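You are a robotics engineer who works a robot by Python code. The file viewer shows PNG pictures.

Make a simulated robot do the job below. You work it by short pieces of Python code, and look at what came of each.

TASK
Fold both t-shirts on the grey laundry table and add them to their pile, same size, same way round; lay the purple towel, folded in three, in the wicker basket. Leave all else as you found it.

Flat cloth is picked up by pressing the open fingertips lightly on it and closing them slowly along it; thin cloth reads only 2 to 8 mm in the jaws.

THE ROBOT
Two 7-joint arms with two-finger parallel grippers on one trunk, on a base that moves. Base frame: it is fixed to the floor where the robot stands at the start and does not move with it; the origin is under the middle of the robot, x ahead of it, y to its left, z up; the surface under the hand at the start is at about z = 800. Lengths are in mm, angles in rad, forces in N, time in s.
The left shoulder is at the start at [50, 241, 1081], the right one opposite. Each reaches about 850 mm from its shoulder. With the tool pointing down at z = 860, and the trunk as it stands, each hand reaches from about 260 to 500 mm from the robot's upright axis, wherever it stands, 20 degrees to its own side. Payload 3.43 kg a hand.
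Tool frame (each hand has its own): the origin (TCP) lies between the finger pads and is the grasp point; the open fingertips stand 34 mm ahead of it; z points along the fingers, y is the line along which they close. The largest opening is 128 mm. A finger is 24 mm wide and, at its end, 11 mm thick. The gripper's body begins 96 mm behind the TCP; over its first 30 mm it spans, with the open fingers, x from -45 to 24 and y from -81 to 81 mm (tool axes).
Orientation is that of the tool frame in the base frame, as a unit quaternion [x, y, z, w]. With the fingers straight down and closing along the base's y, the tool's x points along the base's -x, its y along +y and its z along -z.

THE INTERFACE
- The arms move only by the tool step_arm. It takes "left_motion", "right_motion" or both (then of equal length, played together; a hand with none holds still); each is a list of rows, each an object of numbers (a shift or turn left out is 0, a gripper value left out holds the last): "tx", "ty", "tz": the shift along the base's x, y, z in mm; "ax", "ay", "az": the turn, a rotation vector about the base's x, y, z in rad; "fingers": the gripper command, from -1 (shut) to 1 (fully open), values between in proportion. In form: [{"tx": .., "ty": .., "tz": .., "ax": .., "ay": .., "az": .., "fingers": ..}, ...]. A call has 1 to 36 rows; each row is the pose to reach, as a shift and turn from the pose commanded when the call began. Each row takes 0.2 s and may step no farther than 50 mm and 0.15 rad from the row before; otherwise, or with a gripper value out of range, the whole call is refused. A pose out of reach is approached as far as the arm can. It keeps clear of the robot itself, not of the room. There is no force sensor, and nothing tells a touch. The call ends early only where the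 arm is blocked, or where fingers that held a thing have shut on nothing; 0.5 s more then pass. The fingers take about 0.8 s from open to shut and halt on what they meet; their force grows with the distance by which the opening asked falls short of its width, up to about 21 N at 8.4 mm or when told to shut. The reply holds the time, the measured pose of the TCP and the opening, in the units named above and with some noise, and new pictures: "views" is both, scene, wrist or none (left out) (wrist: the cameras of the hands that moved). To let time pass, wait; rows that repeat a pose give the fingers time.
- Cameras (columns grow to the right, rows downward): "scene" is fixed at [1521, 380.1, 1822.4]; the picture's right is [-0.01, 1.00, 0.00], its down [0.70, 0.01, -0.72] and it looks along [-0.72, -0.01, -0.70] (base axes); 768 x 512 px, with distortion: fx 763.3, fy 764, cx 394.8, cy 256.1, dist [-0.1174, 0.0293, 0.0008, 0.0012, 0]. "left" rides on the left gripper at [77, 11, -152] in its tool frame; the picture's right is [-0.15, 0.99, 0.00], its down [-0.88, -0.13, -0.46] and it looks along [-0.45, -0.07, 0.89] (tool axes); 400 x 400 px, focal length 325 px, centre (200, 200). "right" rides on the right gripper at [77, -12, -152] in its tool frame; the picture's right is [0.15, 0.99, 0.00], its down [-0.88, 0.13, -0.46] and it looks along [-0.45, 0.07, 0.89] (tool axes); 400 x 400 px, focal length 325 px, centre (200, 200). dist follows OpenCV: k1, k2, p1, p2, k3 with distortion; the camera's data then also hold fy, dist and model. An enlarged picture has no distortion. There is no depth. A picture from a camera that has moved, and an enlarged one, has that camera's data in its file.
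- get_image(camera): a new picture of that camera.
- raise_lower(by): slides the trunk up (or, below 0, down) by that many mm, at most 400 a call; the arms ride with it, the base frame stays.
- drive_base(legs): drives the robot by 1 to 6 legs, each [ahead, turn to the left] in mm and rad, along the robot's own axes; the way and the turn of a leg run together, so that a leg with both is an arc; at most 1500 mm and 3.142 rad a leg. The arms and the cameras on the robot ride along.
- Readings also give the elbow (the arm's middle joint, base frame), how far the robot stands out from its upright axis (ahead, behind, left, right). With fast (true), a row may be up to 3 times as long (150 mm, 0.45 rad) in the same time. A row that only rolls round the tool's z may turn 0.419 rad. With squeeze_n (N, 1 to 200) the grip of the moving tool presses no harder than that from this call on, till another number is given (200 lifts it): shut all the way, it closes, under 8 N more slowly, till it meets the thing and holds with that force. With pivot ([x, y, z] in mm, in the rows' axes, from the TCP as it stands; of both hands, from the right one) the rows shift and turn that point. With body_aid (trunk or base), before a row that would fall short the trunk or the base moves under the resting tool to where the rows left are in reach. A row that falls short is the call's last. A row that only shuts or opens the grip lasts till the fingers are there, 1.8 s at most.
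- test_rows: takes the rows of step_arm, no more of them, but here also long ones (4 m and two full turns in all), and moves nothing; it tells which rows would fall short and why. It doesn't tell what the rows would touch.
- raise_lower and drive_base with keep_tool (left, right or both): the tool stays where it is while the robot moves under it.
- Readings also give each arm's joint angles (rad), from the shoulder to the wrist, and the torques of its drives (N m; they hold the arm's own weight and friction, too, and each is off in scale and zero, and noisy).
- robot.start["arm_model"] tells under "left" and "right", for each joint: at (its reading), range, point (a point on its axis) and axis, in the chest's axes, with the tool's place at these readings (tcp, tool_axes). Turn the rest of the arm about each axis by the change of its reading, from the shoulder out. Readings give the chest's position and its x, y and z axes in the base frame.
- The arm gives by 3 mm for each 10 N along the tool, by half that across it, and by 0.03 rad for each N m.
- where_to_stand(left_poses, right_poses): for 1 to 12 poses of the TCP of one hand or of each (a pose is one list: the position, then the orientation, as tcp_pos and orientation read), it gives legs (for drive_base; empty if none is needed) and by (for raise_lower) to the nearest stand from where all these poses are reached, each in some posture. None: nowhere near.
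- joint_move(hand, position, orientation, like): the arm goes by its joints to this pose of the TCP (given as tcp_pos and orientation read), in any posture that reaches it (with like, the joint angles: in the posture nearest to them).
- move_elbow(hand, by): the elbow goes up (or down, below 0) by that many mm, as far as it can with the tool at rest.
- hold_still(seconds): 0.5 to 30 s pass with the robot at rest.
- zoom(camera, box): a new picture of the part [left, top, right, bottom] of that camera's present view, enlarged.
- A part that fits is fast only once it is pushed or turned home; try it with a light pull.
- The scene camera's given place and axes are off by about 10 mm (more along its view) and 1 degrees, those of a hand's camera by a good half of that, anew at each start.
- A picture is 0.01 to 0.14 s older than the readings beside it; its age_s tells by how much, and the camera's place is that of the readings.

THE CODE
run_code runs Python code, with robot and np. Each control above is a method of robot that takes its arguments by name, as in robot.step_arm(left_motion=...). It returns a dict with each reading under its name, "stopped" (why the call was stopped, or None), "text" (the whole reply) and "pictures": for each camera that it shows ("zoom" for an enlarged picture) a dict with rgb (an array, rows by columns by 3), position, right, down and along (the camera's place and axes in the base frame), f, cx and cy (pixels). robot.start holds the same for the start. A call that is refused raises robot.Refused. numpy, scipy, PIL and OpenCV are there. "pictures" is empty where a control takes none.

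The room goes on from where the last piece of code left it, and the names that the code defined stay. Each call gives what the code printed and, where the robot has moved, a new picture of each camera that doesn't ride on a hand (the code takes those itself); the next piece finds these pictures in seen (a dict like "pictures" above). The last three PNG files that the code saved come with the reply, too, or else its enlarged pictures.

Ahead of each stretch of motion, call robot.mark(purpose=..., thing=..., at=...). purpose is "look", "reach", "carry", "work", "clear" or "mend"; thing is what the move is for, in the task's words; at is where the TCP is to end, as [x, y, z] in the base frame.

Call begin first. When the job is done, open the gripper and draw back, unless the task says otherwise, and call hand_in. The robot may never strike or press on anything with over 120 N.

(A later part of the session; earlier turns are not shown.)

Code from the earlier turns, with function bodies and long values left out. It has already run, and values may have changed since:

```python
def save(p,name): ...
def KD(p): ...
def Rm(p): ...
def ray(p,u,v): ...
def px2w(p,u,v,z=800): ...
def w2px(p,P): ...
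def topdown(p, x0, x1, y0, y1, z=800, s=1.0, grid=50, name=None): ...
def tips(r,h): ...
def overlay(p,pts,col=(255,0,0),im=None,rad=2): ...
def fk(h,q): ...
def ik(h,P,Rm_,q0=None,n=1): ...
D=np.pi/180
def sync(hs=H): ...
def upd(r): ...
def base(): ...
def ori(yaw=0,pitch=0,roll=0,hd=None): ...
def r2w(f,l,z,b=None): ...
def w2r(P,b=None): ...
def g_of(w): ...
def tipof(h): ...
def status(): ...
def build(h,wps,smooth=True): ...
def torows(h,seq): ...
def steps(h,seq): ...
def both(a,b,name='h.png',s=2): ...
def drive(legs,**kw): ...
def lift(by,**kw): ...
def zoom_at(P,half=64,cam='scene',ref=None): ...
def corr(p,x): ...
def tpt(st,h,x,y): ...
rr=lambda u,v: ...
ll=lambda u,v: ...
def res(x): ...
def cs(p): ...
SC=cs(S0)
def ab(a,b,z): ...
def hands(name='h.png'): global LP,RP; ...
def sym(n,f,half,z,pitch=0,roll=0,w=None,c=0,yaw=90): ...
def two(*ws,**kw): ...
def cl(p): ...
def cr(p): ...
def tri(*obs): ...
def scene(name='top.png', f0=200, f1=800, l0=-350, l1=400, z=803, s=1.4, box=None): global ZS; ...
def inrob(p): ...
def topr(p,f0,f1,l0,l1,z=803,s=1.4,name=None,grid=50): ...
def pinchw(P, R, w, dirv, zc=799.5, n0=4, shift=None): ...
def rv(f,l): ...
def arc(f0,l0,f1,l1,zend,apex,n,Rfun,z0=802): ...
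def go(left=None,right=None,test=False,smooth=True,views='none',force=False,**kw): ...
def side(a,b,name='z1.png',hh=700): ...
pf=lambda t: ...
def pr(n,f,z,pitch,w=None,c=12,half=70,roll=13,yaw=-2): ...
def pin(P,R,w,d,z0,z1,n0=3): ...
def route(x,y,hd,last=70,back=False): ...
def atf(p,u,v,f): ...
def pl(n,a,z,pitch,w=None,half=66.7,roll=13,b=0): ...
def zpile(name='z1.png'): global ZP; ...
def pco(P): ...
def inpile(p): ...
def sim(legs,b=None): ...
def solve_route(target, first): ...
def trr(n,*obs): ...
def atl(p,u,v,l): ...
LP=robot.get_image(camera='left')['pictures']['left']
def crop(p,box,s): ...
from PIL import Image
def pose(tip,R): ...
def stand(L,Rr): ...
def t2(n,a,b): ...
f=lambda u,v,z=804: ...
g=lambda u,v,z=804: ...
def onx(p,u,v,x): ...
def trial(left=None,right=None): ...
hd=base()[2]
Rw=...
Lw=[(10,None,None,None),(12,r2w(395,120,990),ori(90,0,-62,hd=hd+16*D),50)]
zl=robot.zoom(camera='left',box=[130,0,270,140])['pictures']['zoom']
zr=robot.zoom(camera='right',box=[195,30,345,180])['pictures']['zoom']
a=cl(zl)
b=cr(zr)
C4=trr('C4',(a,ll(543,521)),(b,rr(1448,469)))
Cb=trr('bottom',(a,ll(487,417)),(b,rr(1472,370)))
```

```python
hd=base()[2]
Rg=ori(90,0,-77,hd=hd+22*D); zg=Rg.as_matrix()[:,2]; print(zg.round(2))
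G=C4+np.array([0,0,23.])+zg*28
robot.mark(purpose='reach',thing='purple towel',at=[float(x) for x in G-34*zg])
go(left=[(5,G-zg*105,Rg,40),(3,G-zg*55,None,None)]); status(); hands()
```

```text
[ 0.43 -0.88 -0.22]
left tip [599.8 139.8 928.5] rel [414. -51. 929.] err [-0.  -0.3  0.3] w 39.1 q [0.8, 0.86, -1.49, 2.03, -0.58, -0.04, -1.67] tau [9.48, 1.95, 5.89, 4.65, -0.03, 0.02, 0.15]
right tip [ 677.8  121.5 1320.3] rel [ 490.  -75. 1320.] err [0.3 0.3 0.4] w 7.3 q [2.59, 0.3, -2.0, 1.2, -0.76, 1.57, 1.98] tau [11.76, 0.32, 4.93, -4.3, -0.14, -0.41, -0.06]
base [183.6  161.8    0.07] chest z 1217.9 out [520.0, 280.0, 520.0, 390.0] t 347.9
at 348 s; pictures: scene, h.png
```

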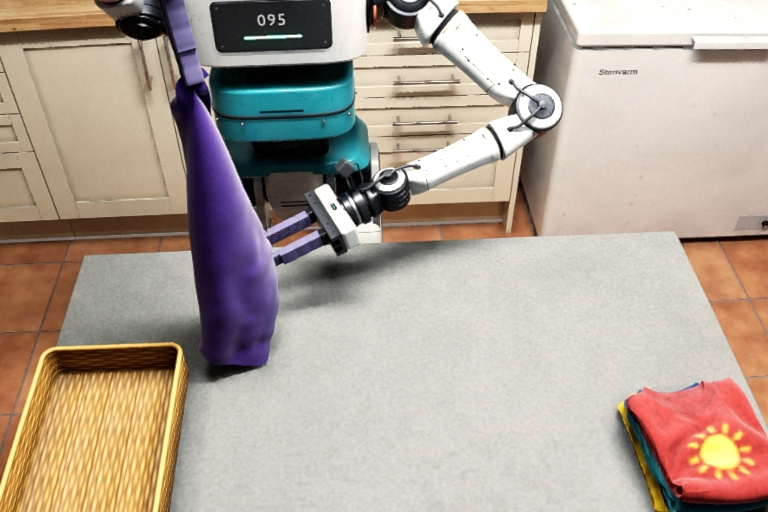

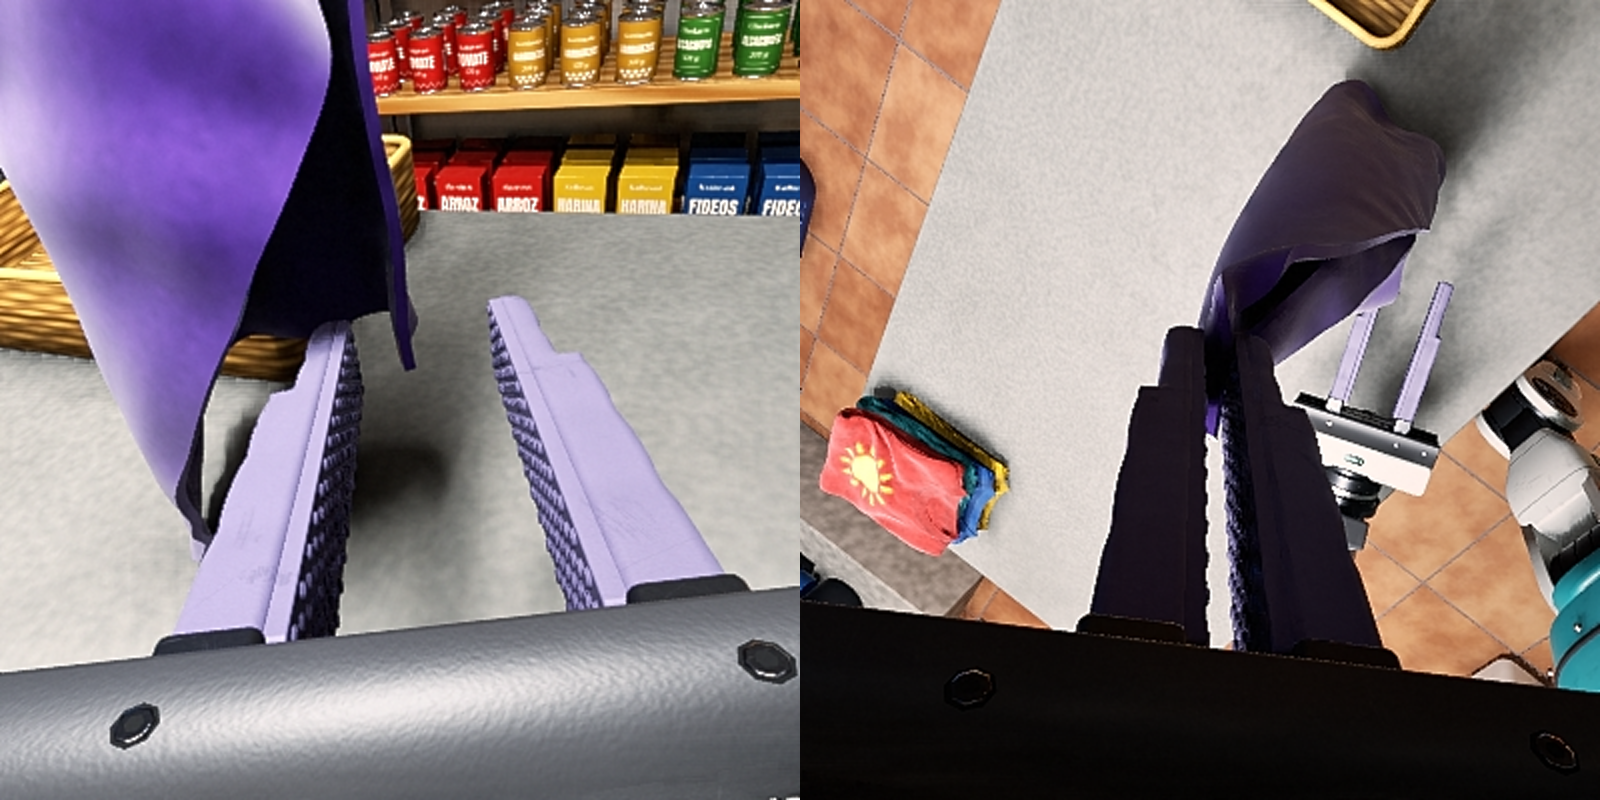

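```python
hands()
C4=trr('C4',(cl(LP),ll(409,369)),(cr(RP),rr(1428,231))); print(C4.round())
G=C4+np.array([0,0,23.])+zg*30
go(left=[(3,G,None,None),(4,None,None,0),(2,None,None,None)]); status(); hands()
```

```text
C4 [429. -76. 901.] [np.float64(0.9), np.float64(0.9)]
[617. 116. 901.]
left tip [630.1  89.6 918.5] rel [ 440. -103.  919.] err [ 0.5 -0.3  0.8] w 3.2 q [0.88, 0.67, -1.56, 1.88, -0.55, -0.1, -1.65] tau [10.66, 0.51, 6.57, 4.16, -0.22, 0.05, 0.09]
right tip [ 677.8  121.5 1320.3] rel [ 490.  -75. 1320.] err [0.3 0.2 0.4] w 7.3 q [2.59, 0.3, -2.0, 1.2, -0.76, 1.57, 1.98] tau [12.0, -0.12, 4.99, -4.41, -0.16, -0.41, -0.01]
base [183.6  161.8    0.07] chest z 1217.9 out [520.0, 280.0, 480.0, 390.0] t 351.5
at 352 s; pictures: scene, h.png
```

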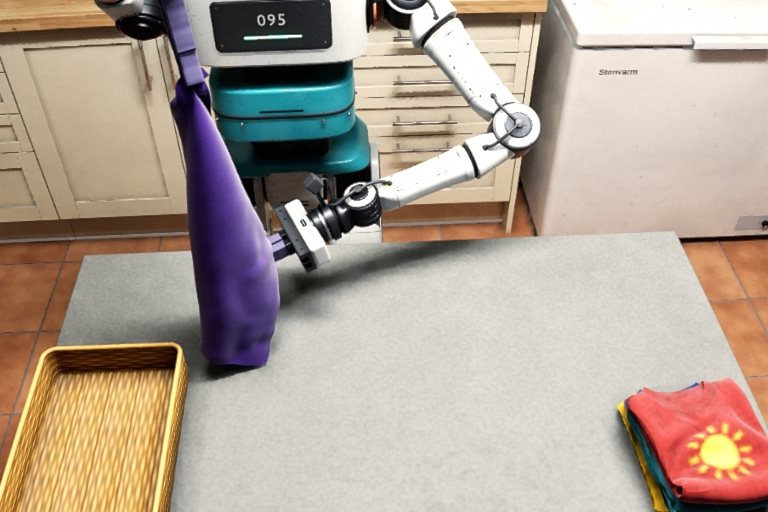

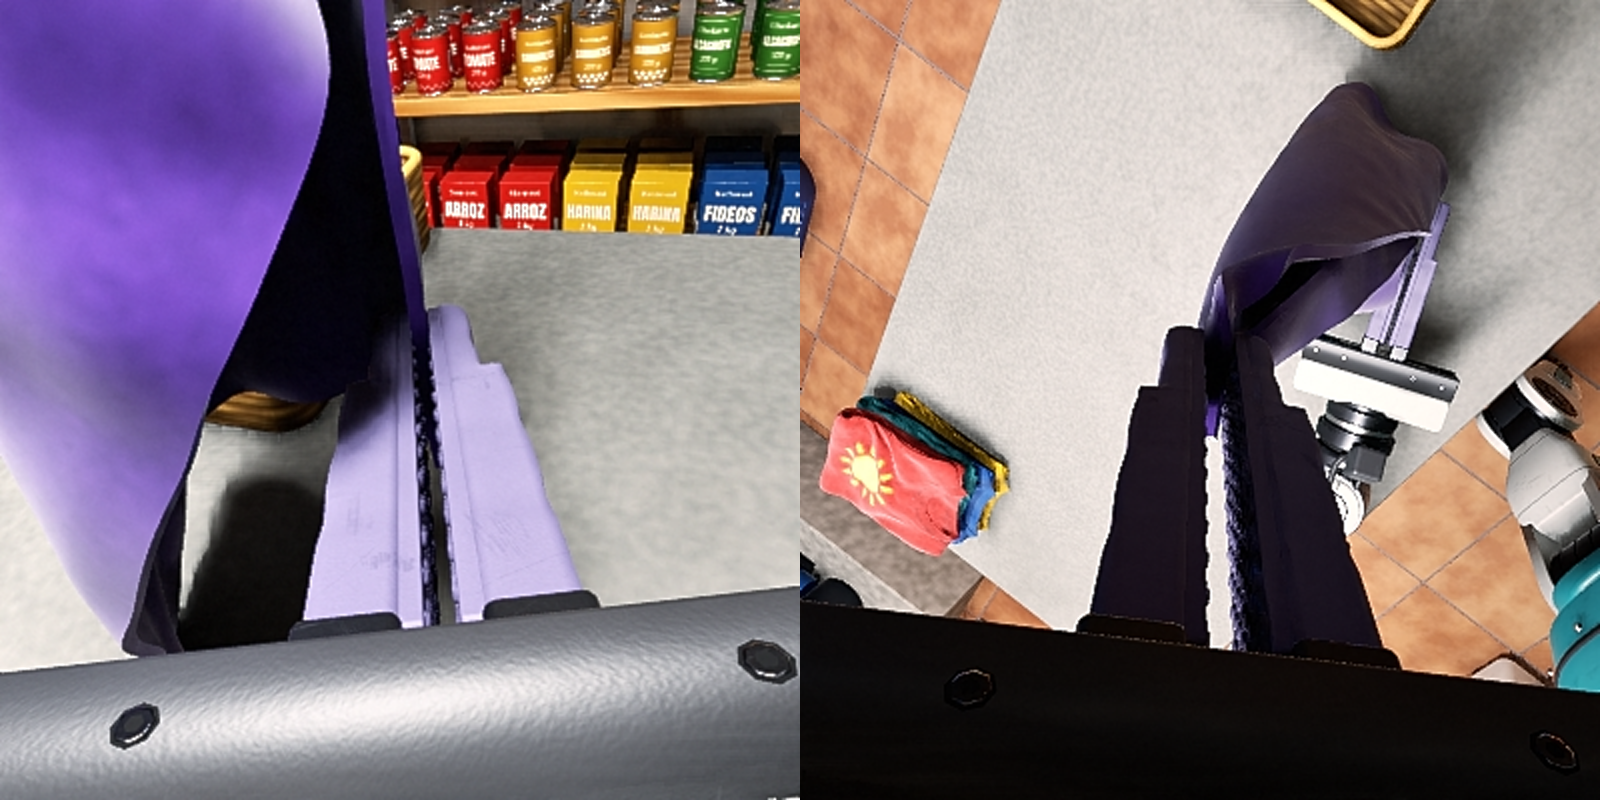

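```python
for yw in (-280,-295,-310,-325):
  for pitch,roll in [(10,10),(10,-10),(30,0)]:
    Lw=[(3,r2w(410,30,1010),ori(90,0,-50,hd=hd+10*D),None),(3,r2w(400,200,1170),ori(90,5,-8),None)]
    Rw=[(3,r2w(450,-140,1290),ori((-248+yw)/2,14,9),None),(3,r2w(400,-200,1170),ori(yw,pitch,roll),None),(2,r2w(300,-200,1110),None,None),(2,r2w(590,-200,830),None,None)]
    print(yw,pitch,roll,trial(left=Lw,right=Rw)[:150])
```

```text
-280 10 10 every row is in reach
-280 10 -10 every row is in reach
-280 30 0 right hand would fall short: row 7, 8, 9, 10 (row 7: joint 1, 7 at its end (1 is at the shoulder); short by 27.0 mm and 0.0 rad; another posture of th
-295 10 10 right hand would fall short: row 8 (row 8: joint 1, 7 at its end (1 is at the shoulder); short by 12.0 mm and 0.017 rad; another posture of the arm re
-295 10 -10 right hand would fall short: row 8, 9, 10 (row 8: joint 1, 7 at its end (1 is at the shoulder); short by 50.0 mm and 0.0 rad; another posture of the a
-295 30 0 right hand would fall short: row 6, 7, 8, 9, 10 (row 6: joint 1, 7 at its end (1 is at the shoulder); short by 24.0 mm and 0.087 rad; another posture 
-310 10 10 right hand would fall short: row 7, 8, 9, 10 (row 7: joint 1, 3, 7 at its end (1 is at the shoulder); short by 30.0 mm and 0.0 rad; another posture of
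-310 10 -10 right hand would fall short: row 6, 7, 8, 9, 10 (row 6: joint 1, 3, 7 at its end (1 is at the shoulder); short by 5.0 mm and 0.017 rad; another postur
-310 30 0 right hand would fall short: row 5, 6, 7, 8, 9, 10 (row 5: joint 1, 7 at its end (1 is at the shoulder); short by 5.0 mm and 0.017 rad; another postur
-325 10 10 right hand would fall short: row 6, 7, 8, 9, 10 (row 6: joint 1, 3, 7 at its end (1 is at the shoulder); short by 30.0 mm and 0.157 rad; another postu
-325 10 -10 right hand would fall short: row 6, 7, 8, 9, 10 (row 6: joint 1, 3, 7 at its end (1 is at the shoulder); short by 46.0 mm and 0.244 rad; another postu
-325 30 0 right hand would fall short: row 5, 6, 7, 8, 9, 10 (row 5: joint 1, 7 at its end (1 is at the shoulder); short by 28.0 mm and 0.14 rad; another postur
at 352 s; pictures: scene
```

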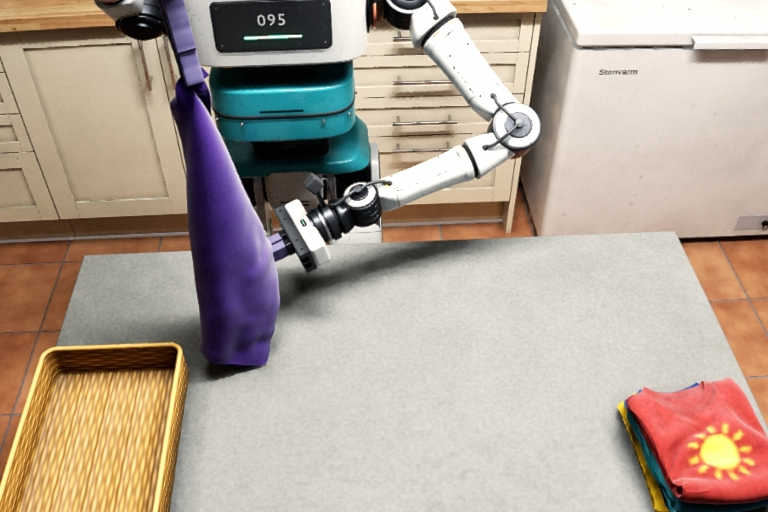

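```python
Lw=[(4,r2w(415,-50,950),ori(90,0,-68,hd=hd+16*D),None),(6,r2w(405,70,1060),ori(90,2,-42,hd=hd+8*D),None),(8,r2w(410,185,1185),ori(90,5,-8),None)]
Rw=[(4,r2w(480,-85,1320),ori(-255,16,9),None),(6,r2w(450,-135,1285),ori(-266,13,9),None),(8,r2w(410,-185,1185),ori(-278,10,10),None)]
robot.mark(purpose='work',thing='purple towel',at=[float(x) for x in r2w(410,185,1219)])
go(left=Lw,right=Rw); status(); hands()
z1=robot.zoom(camera='scene',box=[40,40,520,360])['pictures']['zoom']
Image.fromarray(z1['rgb']).resize((1536,1024),Image.LANCZOS).save('z1.png')
```

```text
left tip [ 579.7  375.3 1185.7] rel [ 410.  185. 1186.] err [0.2 0.4 0.7] w 3.2 q [2.59, 0.75, -2.12, 1.79, -0.83, 1.49, -0.71] tau [10.39, -3.11, 5.62, -3.8, -0.07, -0.21, -0.01]
right tip [ 605.1    6.7 1185.7] rel [ 410. -184. 1186.] err [-0.4  0.8  0.7] w 7.3 q [2.62, 0.82, -2.1, 1.89, -0.88, 1.42, 2.6] tau [9.22, -4.83, 6.05, -3.77, -0.06, -0.08, -0.06]
base [183.6  161.8    0.07] chest z 1217.8 out [470.0, 280.0, 510.0, 530.0] t 355.6
at 356 s; pictures: scene, h.png, z1.png
```

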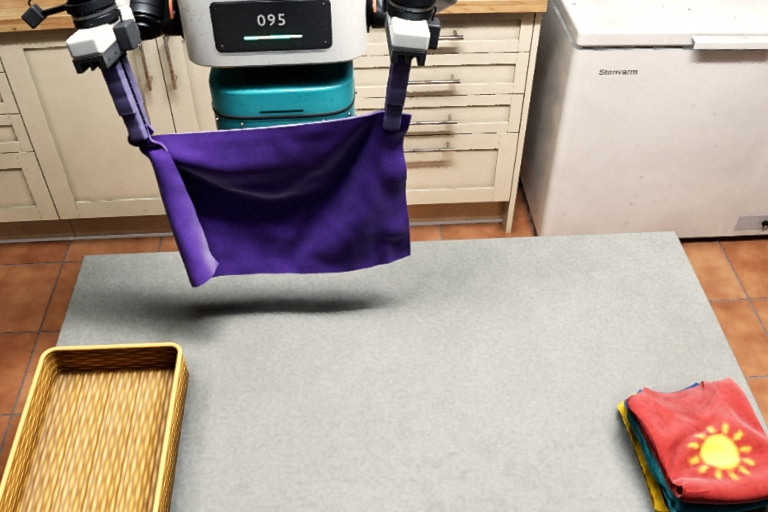

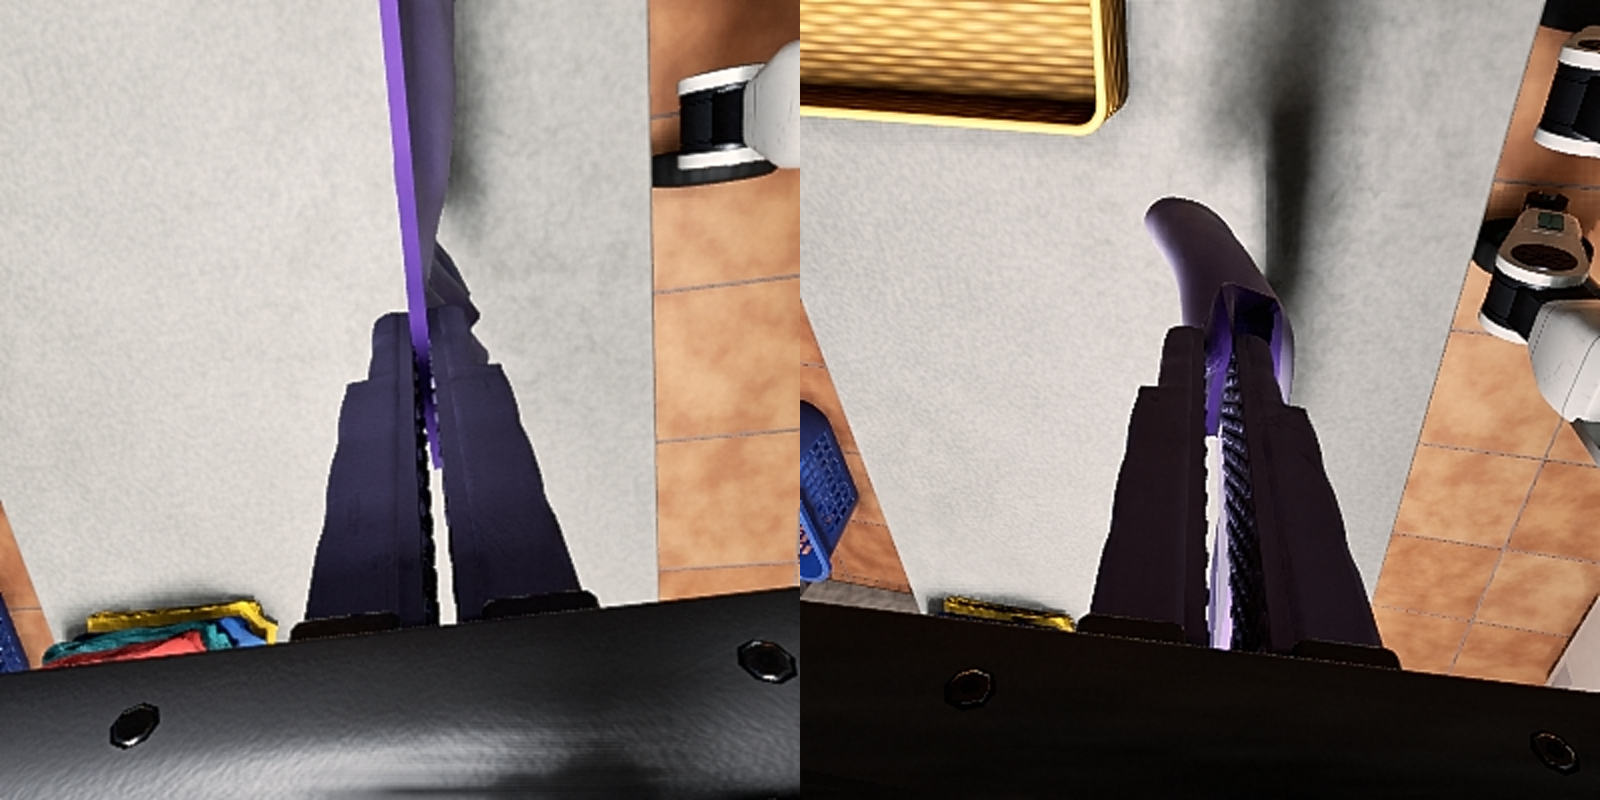

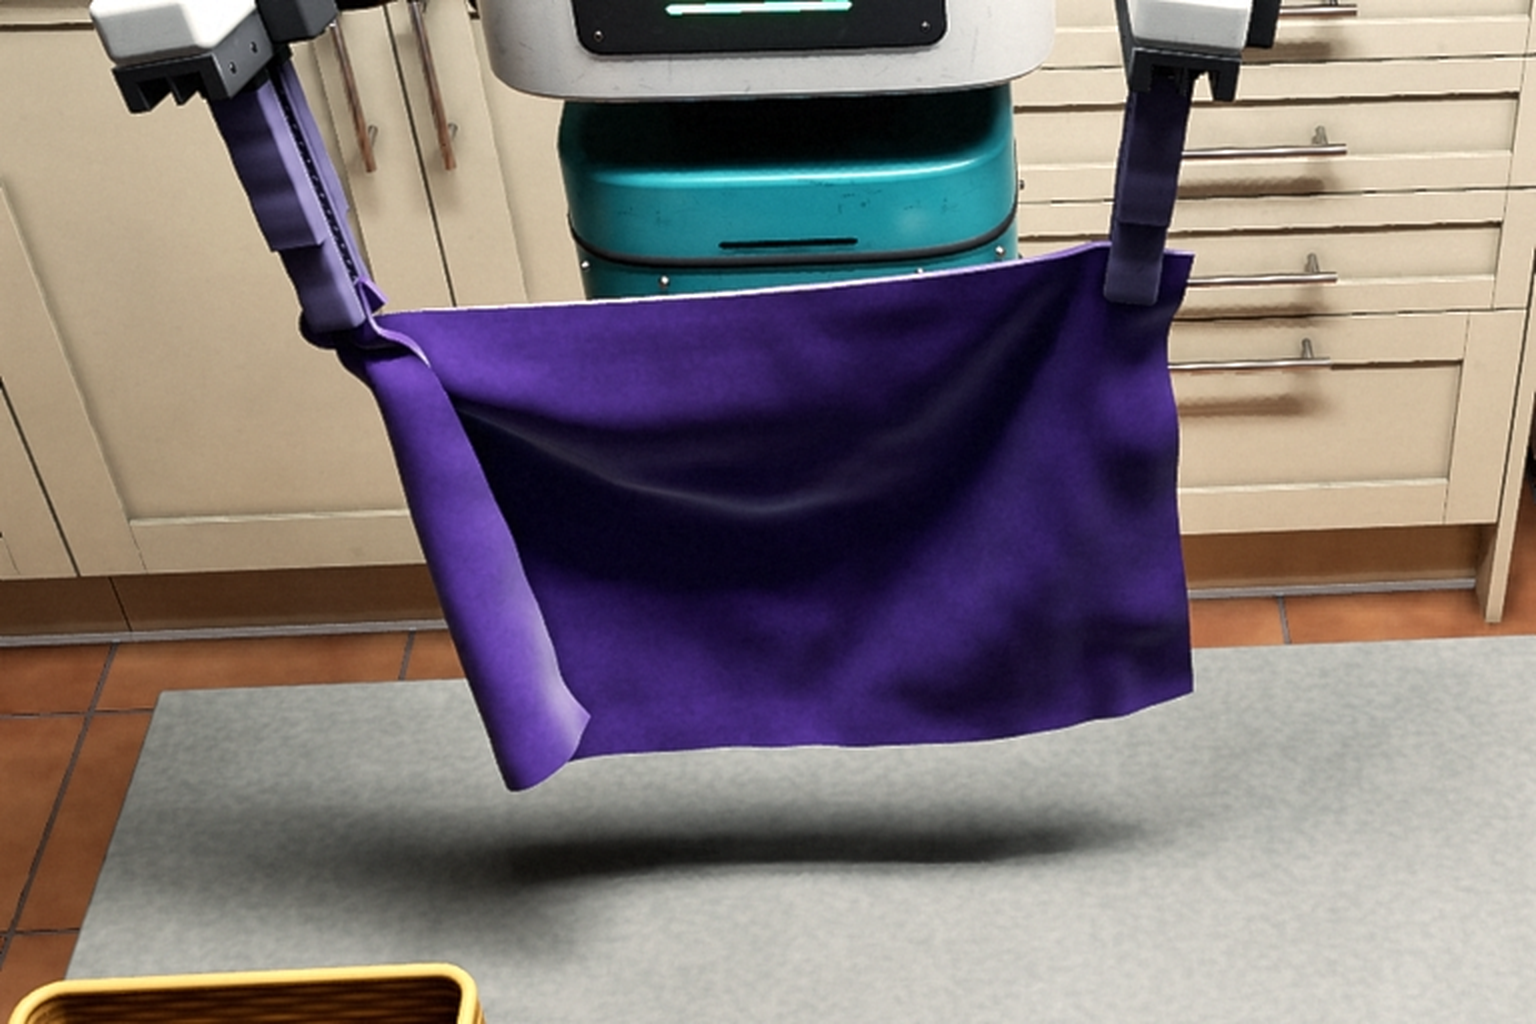

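```python
A=cs(z1)
for n,(u,v),x in [('tl',(1194,253),578),('bl',(1192,692),565),('bm',(850,745),585),('hook',(512,790),640),('c3',(590,715),640),('tm',(750,292),585)]:
    print(n,[w2r(onx(A,u/2,v/2,xx)).round() for xx in (x-20,x,x+20)])
print('hook',trr('h',(A,(512/2,790/2)),(cr(RP),rr(1160,200))))
for f,l,pt,ro in [(585,-150,15,-10),(585,-150,25,-10),(585,-220,25,-10),(585,-220,32,-5)]:
  for yw in (0,180):
    print('L',f,l,pt,ro,yw,trial(left=[(2,r2w(330,205,830),ori(90,5,-8),None),(2,r2w(480,60,900),ori(yw/2+45,pt,ro),None),(2,r2w(f,l,805),ori(yw,pt,ro),None)],right=[(2,r2w(320,-165,830),None,None)])[:160])
```

```text
tl [array([ 391.,  218., 1192.]), array([ 410.,  216., 1205.]), array([ 430.,  214., 1218.])]
bl [array([378., 224., 884.]), array([398., 222., 904.]), array([418., 220., 923.])]
bm [array([384.,  26., 860.]), array([404.,  28., 880.]), array([425.,  29., 900.])]
hook [array([ 426., -159.,  879.]), array([ 447., -153.,  900.]), array([ 467., -147.,  921.])]
c3 [array([ 430., -107.,  937.]), array([ 450., -102.,  957.]), array([471., -97., 977.])]
tm [array([ 382.,    2., 1173.]), array([ 403.,    4., 1186.]), array([ 423.,    7., 1200.])]
h [ 486. -143.  939.] [np.float64(1.0), np.float64(1.0)]
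hook [678.16290827  53.54789046 938.94464104]
L 585 -150 15 -10 0 left hand would fall short: row 6 (row 6: the arm would meet the robot's body; short by 11.0 mm and 0.035 rad; the last pose is in reach with the trunk moved by
L 585 -150 15 -10 180 left hand would fall short: row 6 (row 6: the arm would meet the robot's body; short by 9.0 mm and 0.035 rad; the last pose is in reach with the trunk moved by 
L 585 -150 25 -10 0 every row is in reach
L 585 -150 25 -10 180 every row is in reach
L 585 -220 25 -10 0 left hand would fall short: row 6 (row 6: the arm would meet the robot's body; short by 55.0 mm and 0.14 rad; no clear posture reaches the last pose from here; 
L 585 -220 25 -10 180 left hand would fall short: row 6 (row 6: the arm would meet the robot's body; short by 47.0 mm and 0.122 rad; no clear posture reaches the last pose from here;
L 585 -220 32 -5 0 left hand would fall short: row 6 (row 6: the arm would meet the robot's body; short by 69.0 mm and 0.175 rad; no clear posture reaches the last pose from here;
L 585 -220 32 -5 180 left hand would fall short: row 6 (row 6: the arm would meet the robot's body; short by 59.0 mm and 0.157 rad; no clear posture reaches the last pose from here;
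at 359 s; pictures: scene
```

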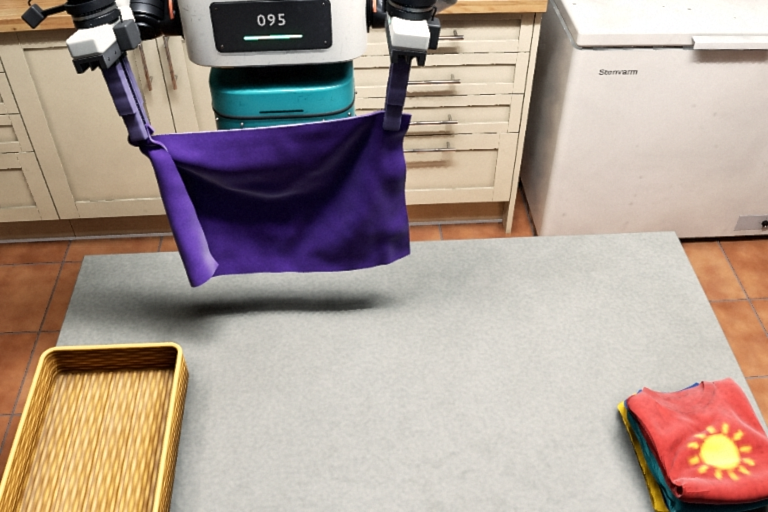

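```python
robot.mark(purpose='work',thing='purple towel',at=[float(x) for x in r2w(343,120,850)])
drive([[0,0.15]]); status()
c=-30
Lw=[(10,r2w(635,c+187,1210),ori(90,22,-8),None)]
Rw=[(10,r2w(635,c-187,1210),ori(-275,22,8),None)]
print(trial(left=Lw+[(4,r2w(343,c+187,815+130),ori(90,12,-8),None)],right=Rw+[(4,r2w(343,c-187,815+130),ori(-275,12,8),None)]))
```

```text
left tip [ 543.3  432.2 1185.7] rel [ 414.  189. 1186.] err [0. 0. 0.] w 3.2 q [2.59, 0.75, -2.12, 1.79, -0.83, 1.49, -0.71] tau [9.56, -2.81, 5.69, -3.83, -0.08, -0.26, 0.08]
right tip [ 623.1   71.8 1185.7] rel [ 413. -180. 1186.] err [0. 0. 0.] w 7.2 q [2.62, 0.82, -2.1, 1.89, -0.88, 1.42, 2.6] tau [9.83, -4.31, 6.2, -3.45, -0.13, -0.21, -0.04]
base [180.6   158.1     0.219] chest z 1217.8 out [460.0, 280.0, 510.0, 530.0] t 360.2
every row is in reach
at 360 s; pictures: scene
```

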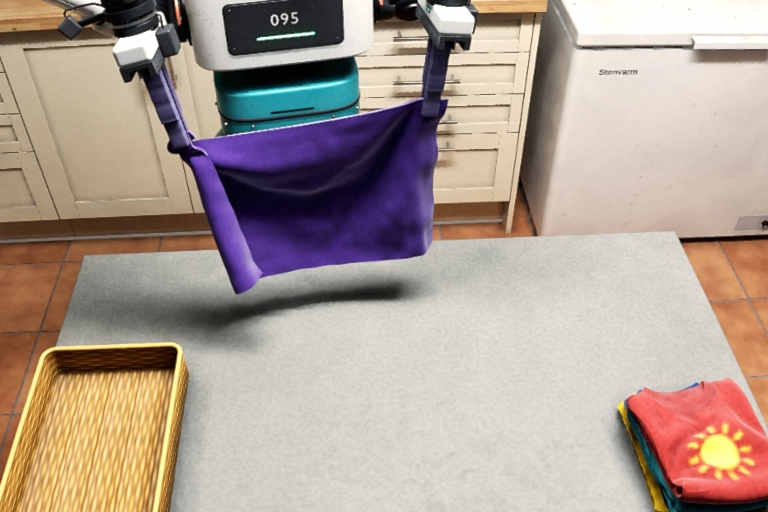

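```python
Lw=[(11,r2w(635,c+187,1220),ori(90,22,-8),None)]
Rw=[(11,r2w(635,c-187,1220),ori(-275,22,8),None)]
go(left=Lw,right=Rw); lift(-120); status(); hands()
```

```text
left tip [ 766.1  448.6 1100.7] rel [ 635.  156. 1101.] err [0. 0. 0.] w 3.1 q [2.3, 0.37, -2.09, 1.06, -0.97, 1.34, -1.03] tau [14.66, -0.17, 4.75, -3.76, -0.41, -0.61, 0.12]
right tip [ 847.7   84.9 1101.3] rel [ 635. -216. 1101.] err [0. 0. 0.] w 7.2 q [2.3, 0.5, -2.08, 1.07, -1.01, 1.37, 2.1] tau [14.76, -1.97, 5.52, -3.0, -0.29, -0.49, 0.0]
base [180.6   158.      0.219] chest z 1098.2 out [650.0, 280.0, 410.0, 450.0] t 367.5
at 368 s; pictures: scene, h.png
```

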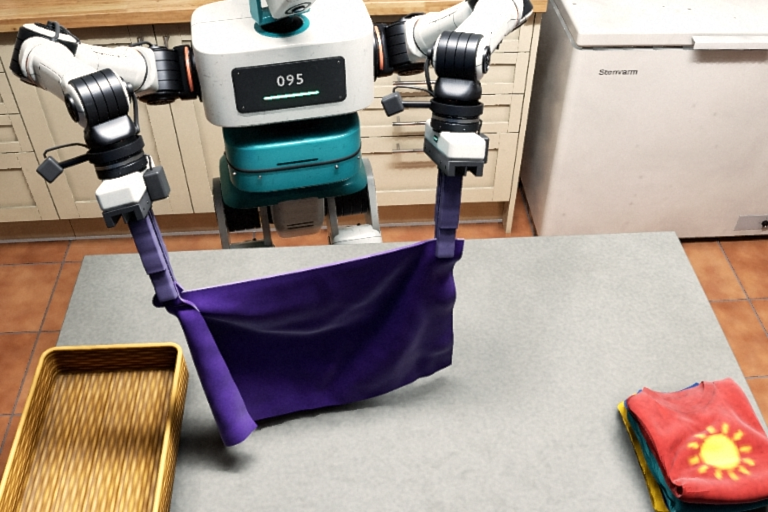

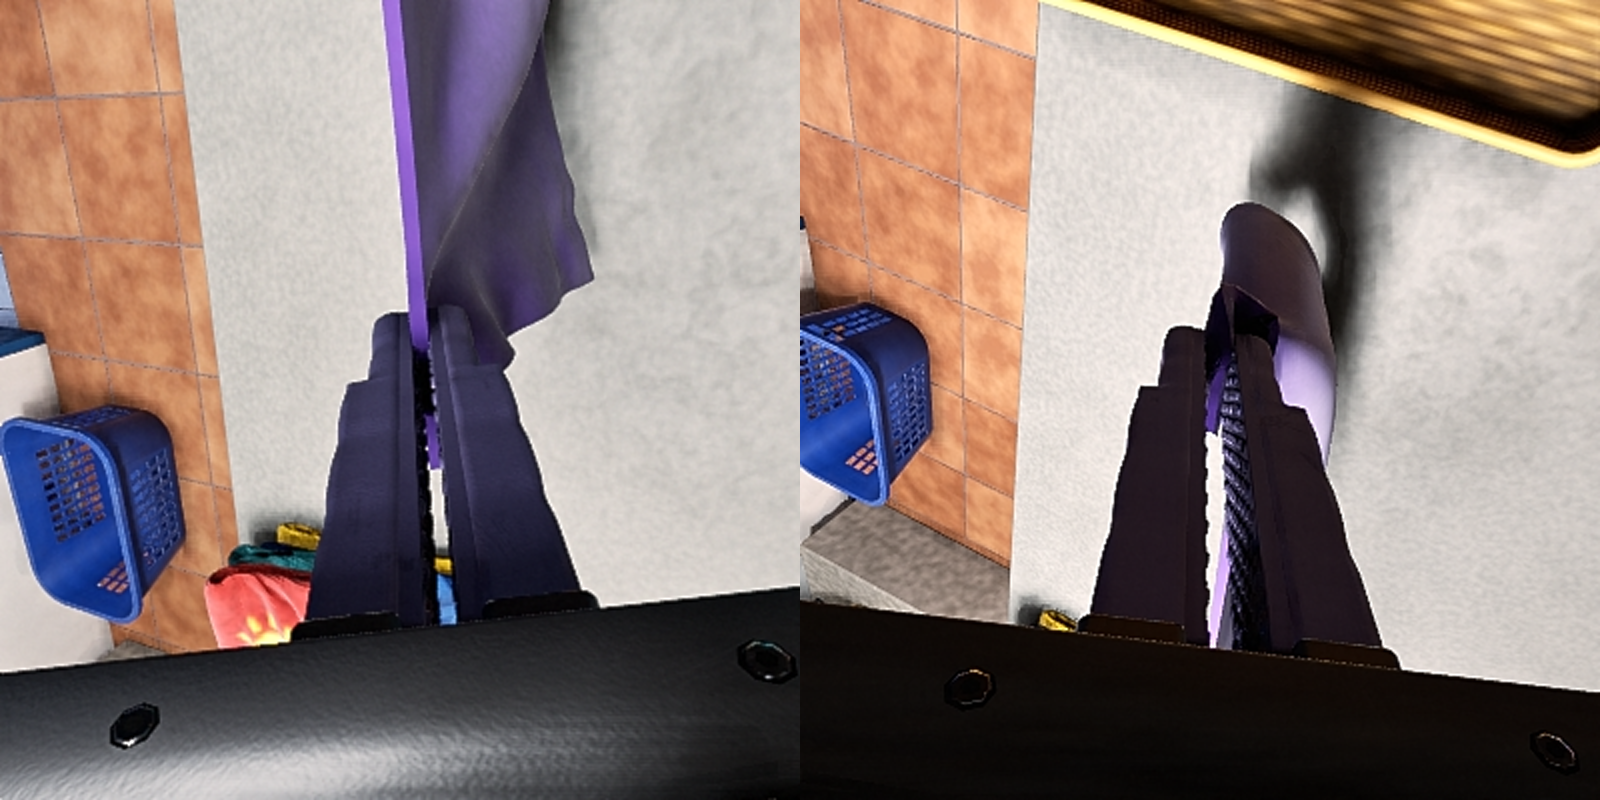

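```python
path=[(3,590,1075,22),(4,520,1020,22),(5,435,930,21),(4,372,852,18),(4,340,814,15)]
Lw=[(n,r2w(f,c+187,z),ori(90,p,-8),None) for n,f,z,p in path]
Rw=[(n,r2w(f-(8 if z<900 else 0),c-187,max(z,835)),ori(-275,p-4 if z<900 else p,8),None) for n,f,z,p in path]
go(left=Lw,right=Rw); status(); hands()
scene(f0=230,f1=700,l0=-320,l1=300,s=1.8);
```

```text
left tip [479.8 385.6 812.9] rel [341. 157. 813.] err [ 1.4  0.4 -1.1] w 3.1 q [2.04, 0.88, -2.19, 2.51, -1.89, 1.06, 0.09] tau [9.36, -2.0, 5.15, -0.11, -0.22, -0.15, 0.05]
right tip [551.9  17.2 834.1] rel [ 332. -218.  834.] err [ 0.  -1.  -0.9] w 7.3 q [2.1, 1.23, -2.14, 2.5, -1.67, 1.2, 2.9] tau [7.78, -4.43, 5.67, -0.2, -0.04, -0.12, -0.06]
base [180.6   158.      0.219] chest z 1098.1 out [370.0, 280.0, 540.0, 590.0] t 374.5
at 374 s; pictures: scene, h.png, top.png
```

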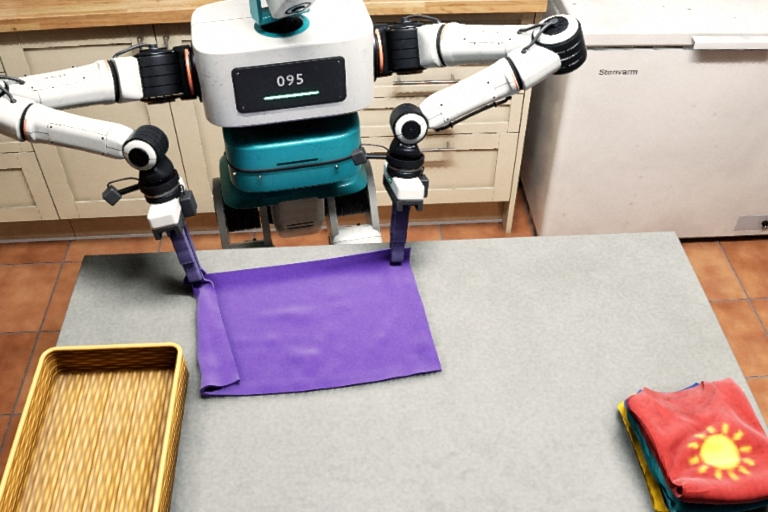

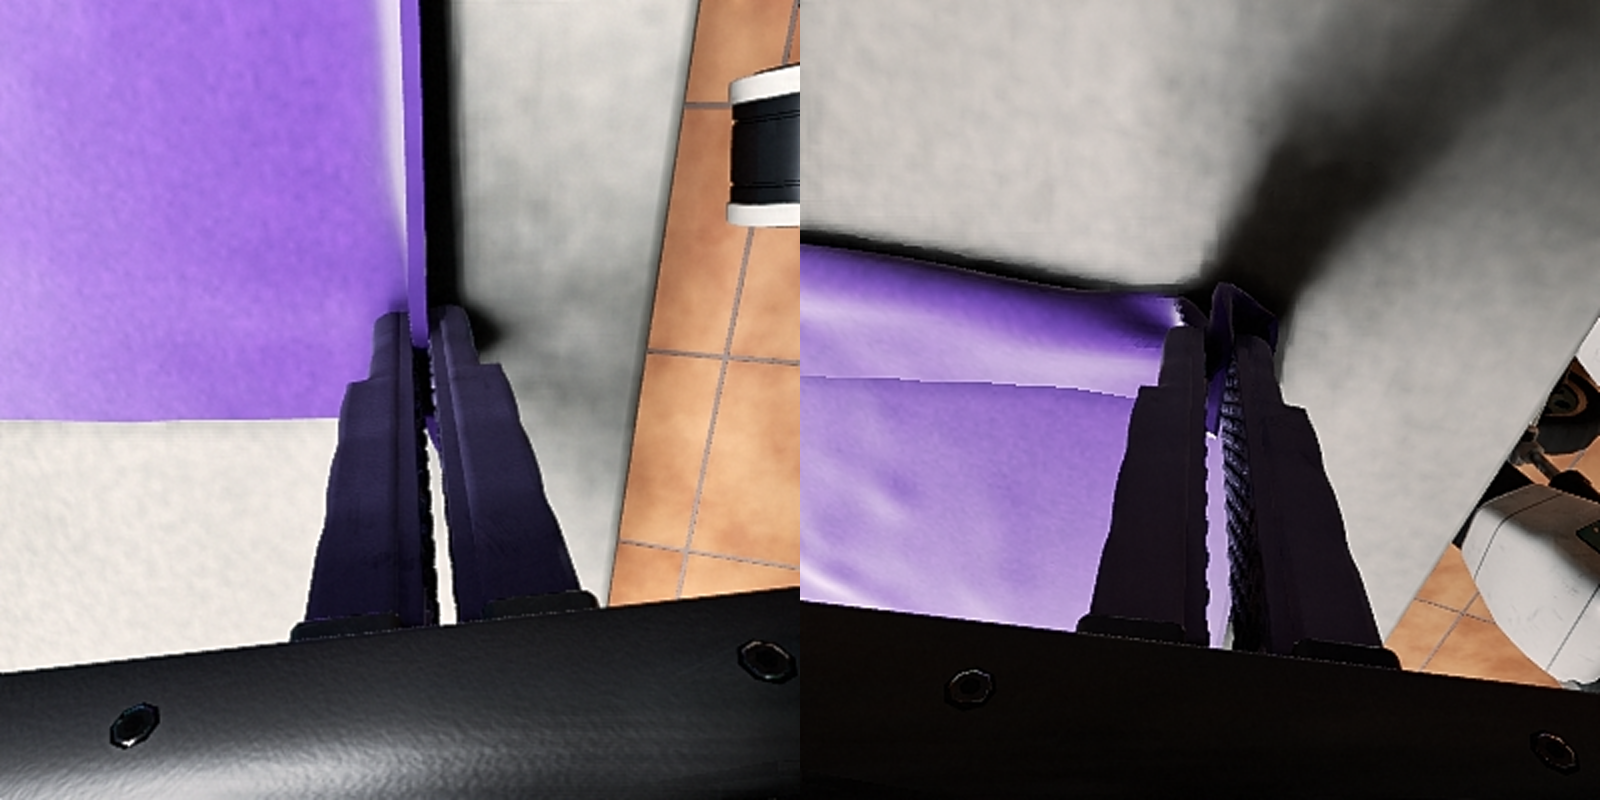

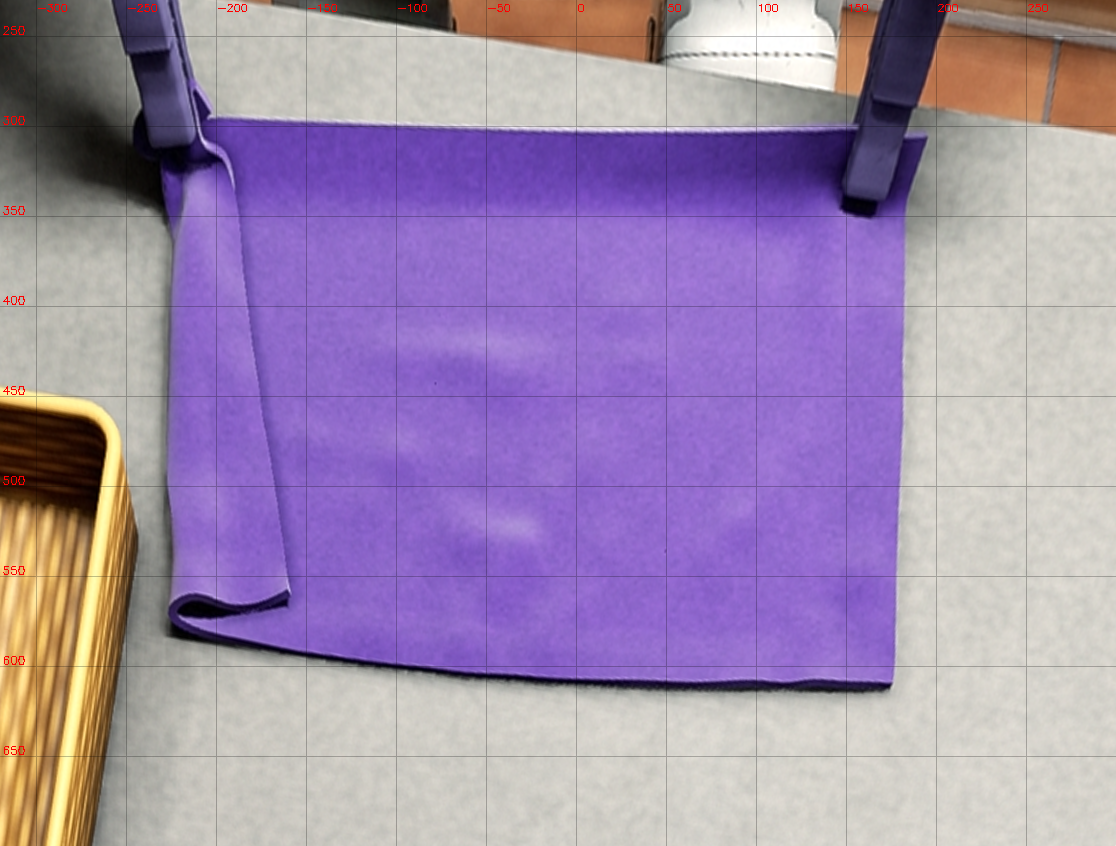

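```python
for pt,ro in [(5,-6),(10,-6),(15,-6),(20,-6),(10,-12),(15,-12)]:
    Lw=[(1,r2w(300,157,815),None,30),(2,r2w(450,60,900),ori(135,pt,ro),None),(2,r2w(556,-178,805),ori(180,pt,ro),None),(2,r2w(575,-100,880),None,None),(2,r2w(585,0,820),None,None)]
    Rw=[(5,None,None,None),(2,r2w(325,-110,890),None,None),(2,r2w(330,0,825),None,None)]
    print(pt,ro,trial(left=Lw,right=Rw)[:200])
z1=zoom_at(r2w(560,-190,810),36,ref=SC); z2=zoom_at(r2w(335,-210,820),36,ref=SC)
Image.fromarray(np.hstack([z1['rgb'],z2['rgb']])).save('z1.png')
```

```text
5 -6 left hand would fall short: row 1, 2, 5, 6, 7 (row 1: joint 4 at its end (1 is at the shoulder); short by 42.0 mm and 0.0 rad; another posture of the arm reaches the last pose; with body_aid the robot
10 -6 left hand would fall short: row 1, 2, 5, 6 (row 1: joint 4 at its end (1 is at the shoulder); short by 42.0 mm and 0.0 rad; another posture of the arm reaches the last pose; with body_aid the robot lo
15 -6 left hand would fall short: row 1, 2, 5 (row 1: joint 4 at its end (1 is at the shoulder); short by 42.0 mm and 0.0 rad; another posture of the arm reaches the last pose; with body_aid the robot looks
20 -6 left hand would fall short: row 1, 2, 5 (row 1: joint 4 at its end (1 is at the shoulder); short by 42.0 mm and 0.0 rad; another posture of the arm reaches the last pose; with body_aid the robot looks
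10 -12 left hand would fall short: row 1, 2, 5 (row 1: joint 4 at its end (1 is at the shoulder); short by 42.0 mm and 0.0 rad; another posture of the arm reaches the last pose; with body_aid the robot looks
15 -12 left hand would fall short: row 1, 2 (row 1: joint 4 at its end (1 is at the shoulder); short by 42.0 mm and 0.0 rad; another posture of the arm reaches the last pose; with body_aid the robot looks fo
at 374 s; pictures: scene, z1.png
```

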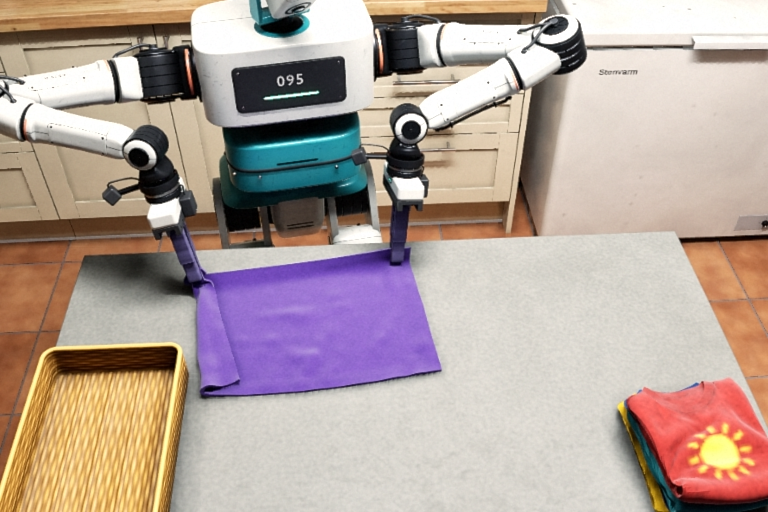

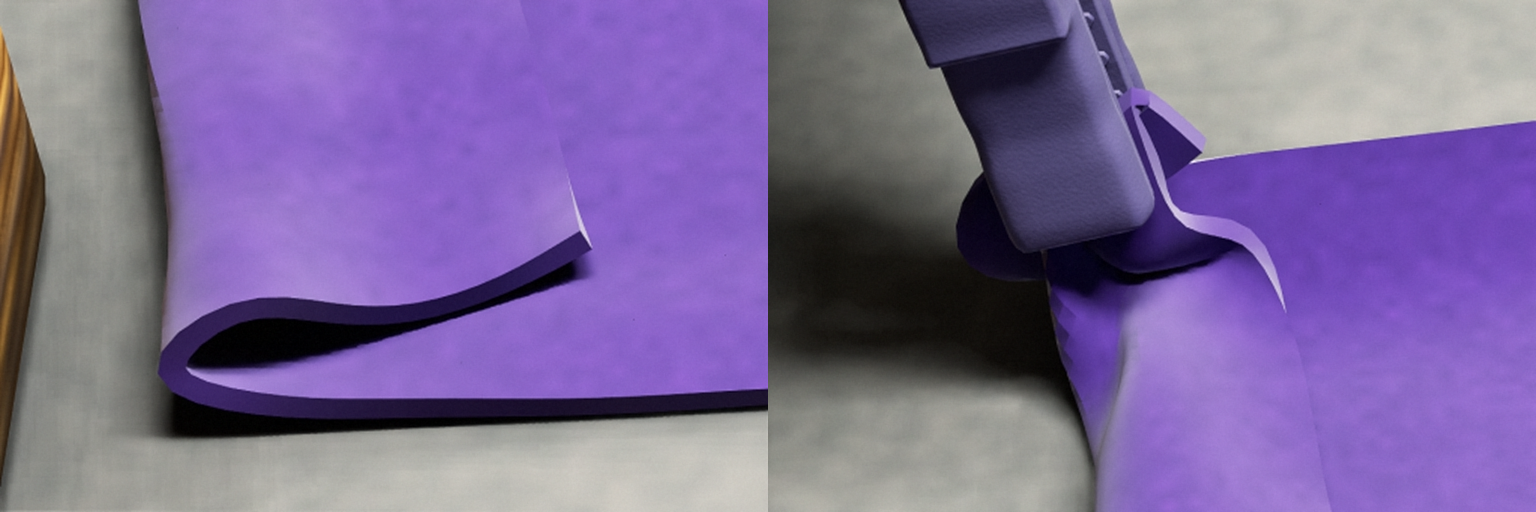

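```python
Rf=ori(184,15,-14)
Lw=[(3,r2w(336,157,814),ori(90,11,-8),30),(3,r2w(312,157,818),ori(90,2,-8),None),(3,r2w(325,150,880),ori(100,3,-8),None),(5,r2w(450,10,905),ori(145,9,-11),38),(6,r2w(556,-177,842),Rf,None)]
if go(left=Lw,test=True):
    robot.mark(purpose='reach',thing='purple towel',at=[float(x) for x in r2w(548,-169,846)])
    go(left=Lw); status(); hands()
    scene(f0=230,f1=700,l0=-320,l1=300,s=1.8);
```

```text
TEST n 25 every row is in reach
left tip [761.  106.7 840.8] rel [ 555. -176.  841.] err [-0.7  0.6 -1.2] w 38.1 q [1.82, -0.28, -2.04, 0.94, -1.18, 0.98, 1.19] tau [15.96, 2.28, 4.98, -2.68, -0.32, -0.51, 0.14]
right tip [552.   17.5 834.4] rel [ 332. -218.  834.] err [ 0.1 -0.7 -0.6] w 7.3 q [2.1, 1.23, -2.14, 2.5, -1.66, 1.2, 2.9] tau [7.29, -3.54, 5.68, -0.04, -0.09, -0.25, -0.08]
base [180.6   158.      0.219] chest z 1097.0 out [600.0, 280.0, 300.0, 590.0] t 379.9
at 380 s; pictures: scene, h.png, top.png
```

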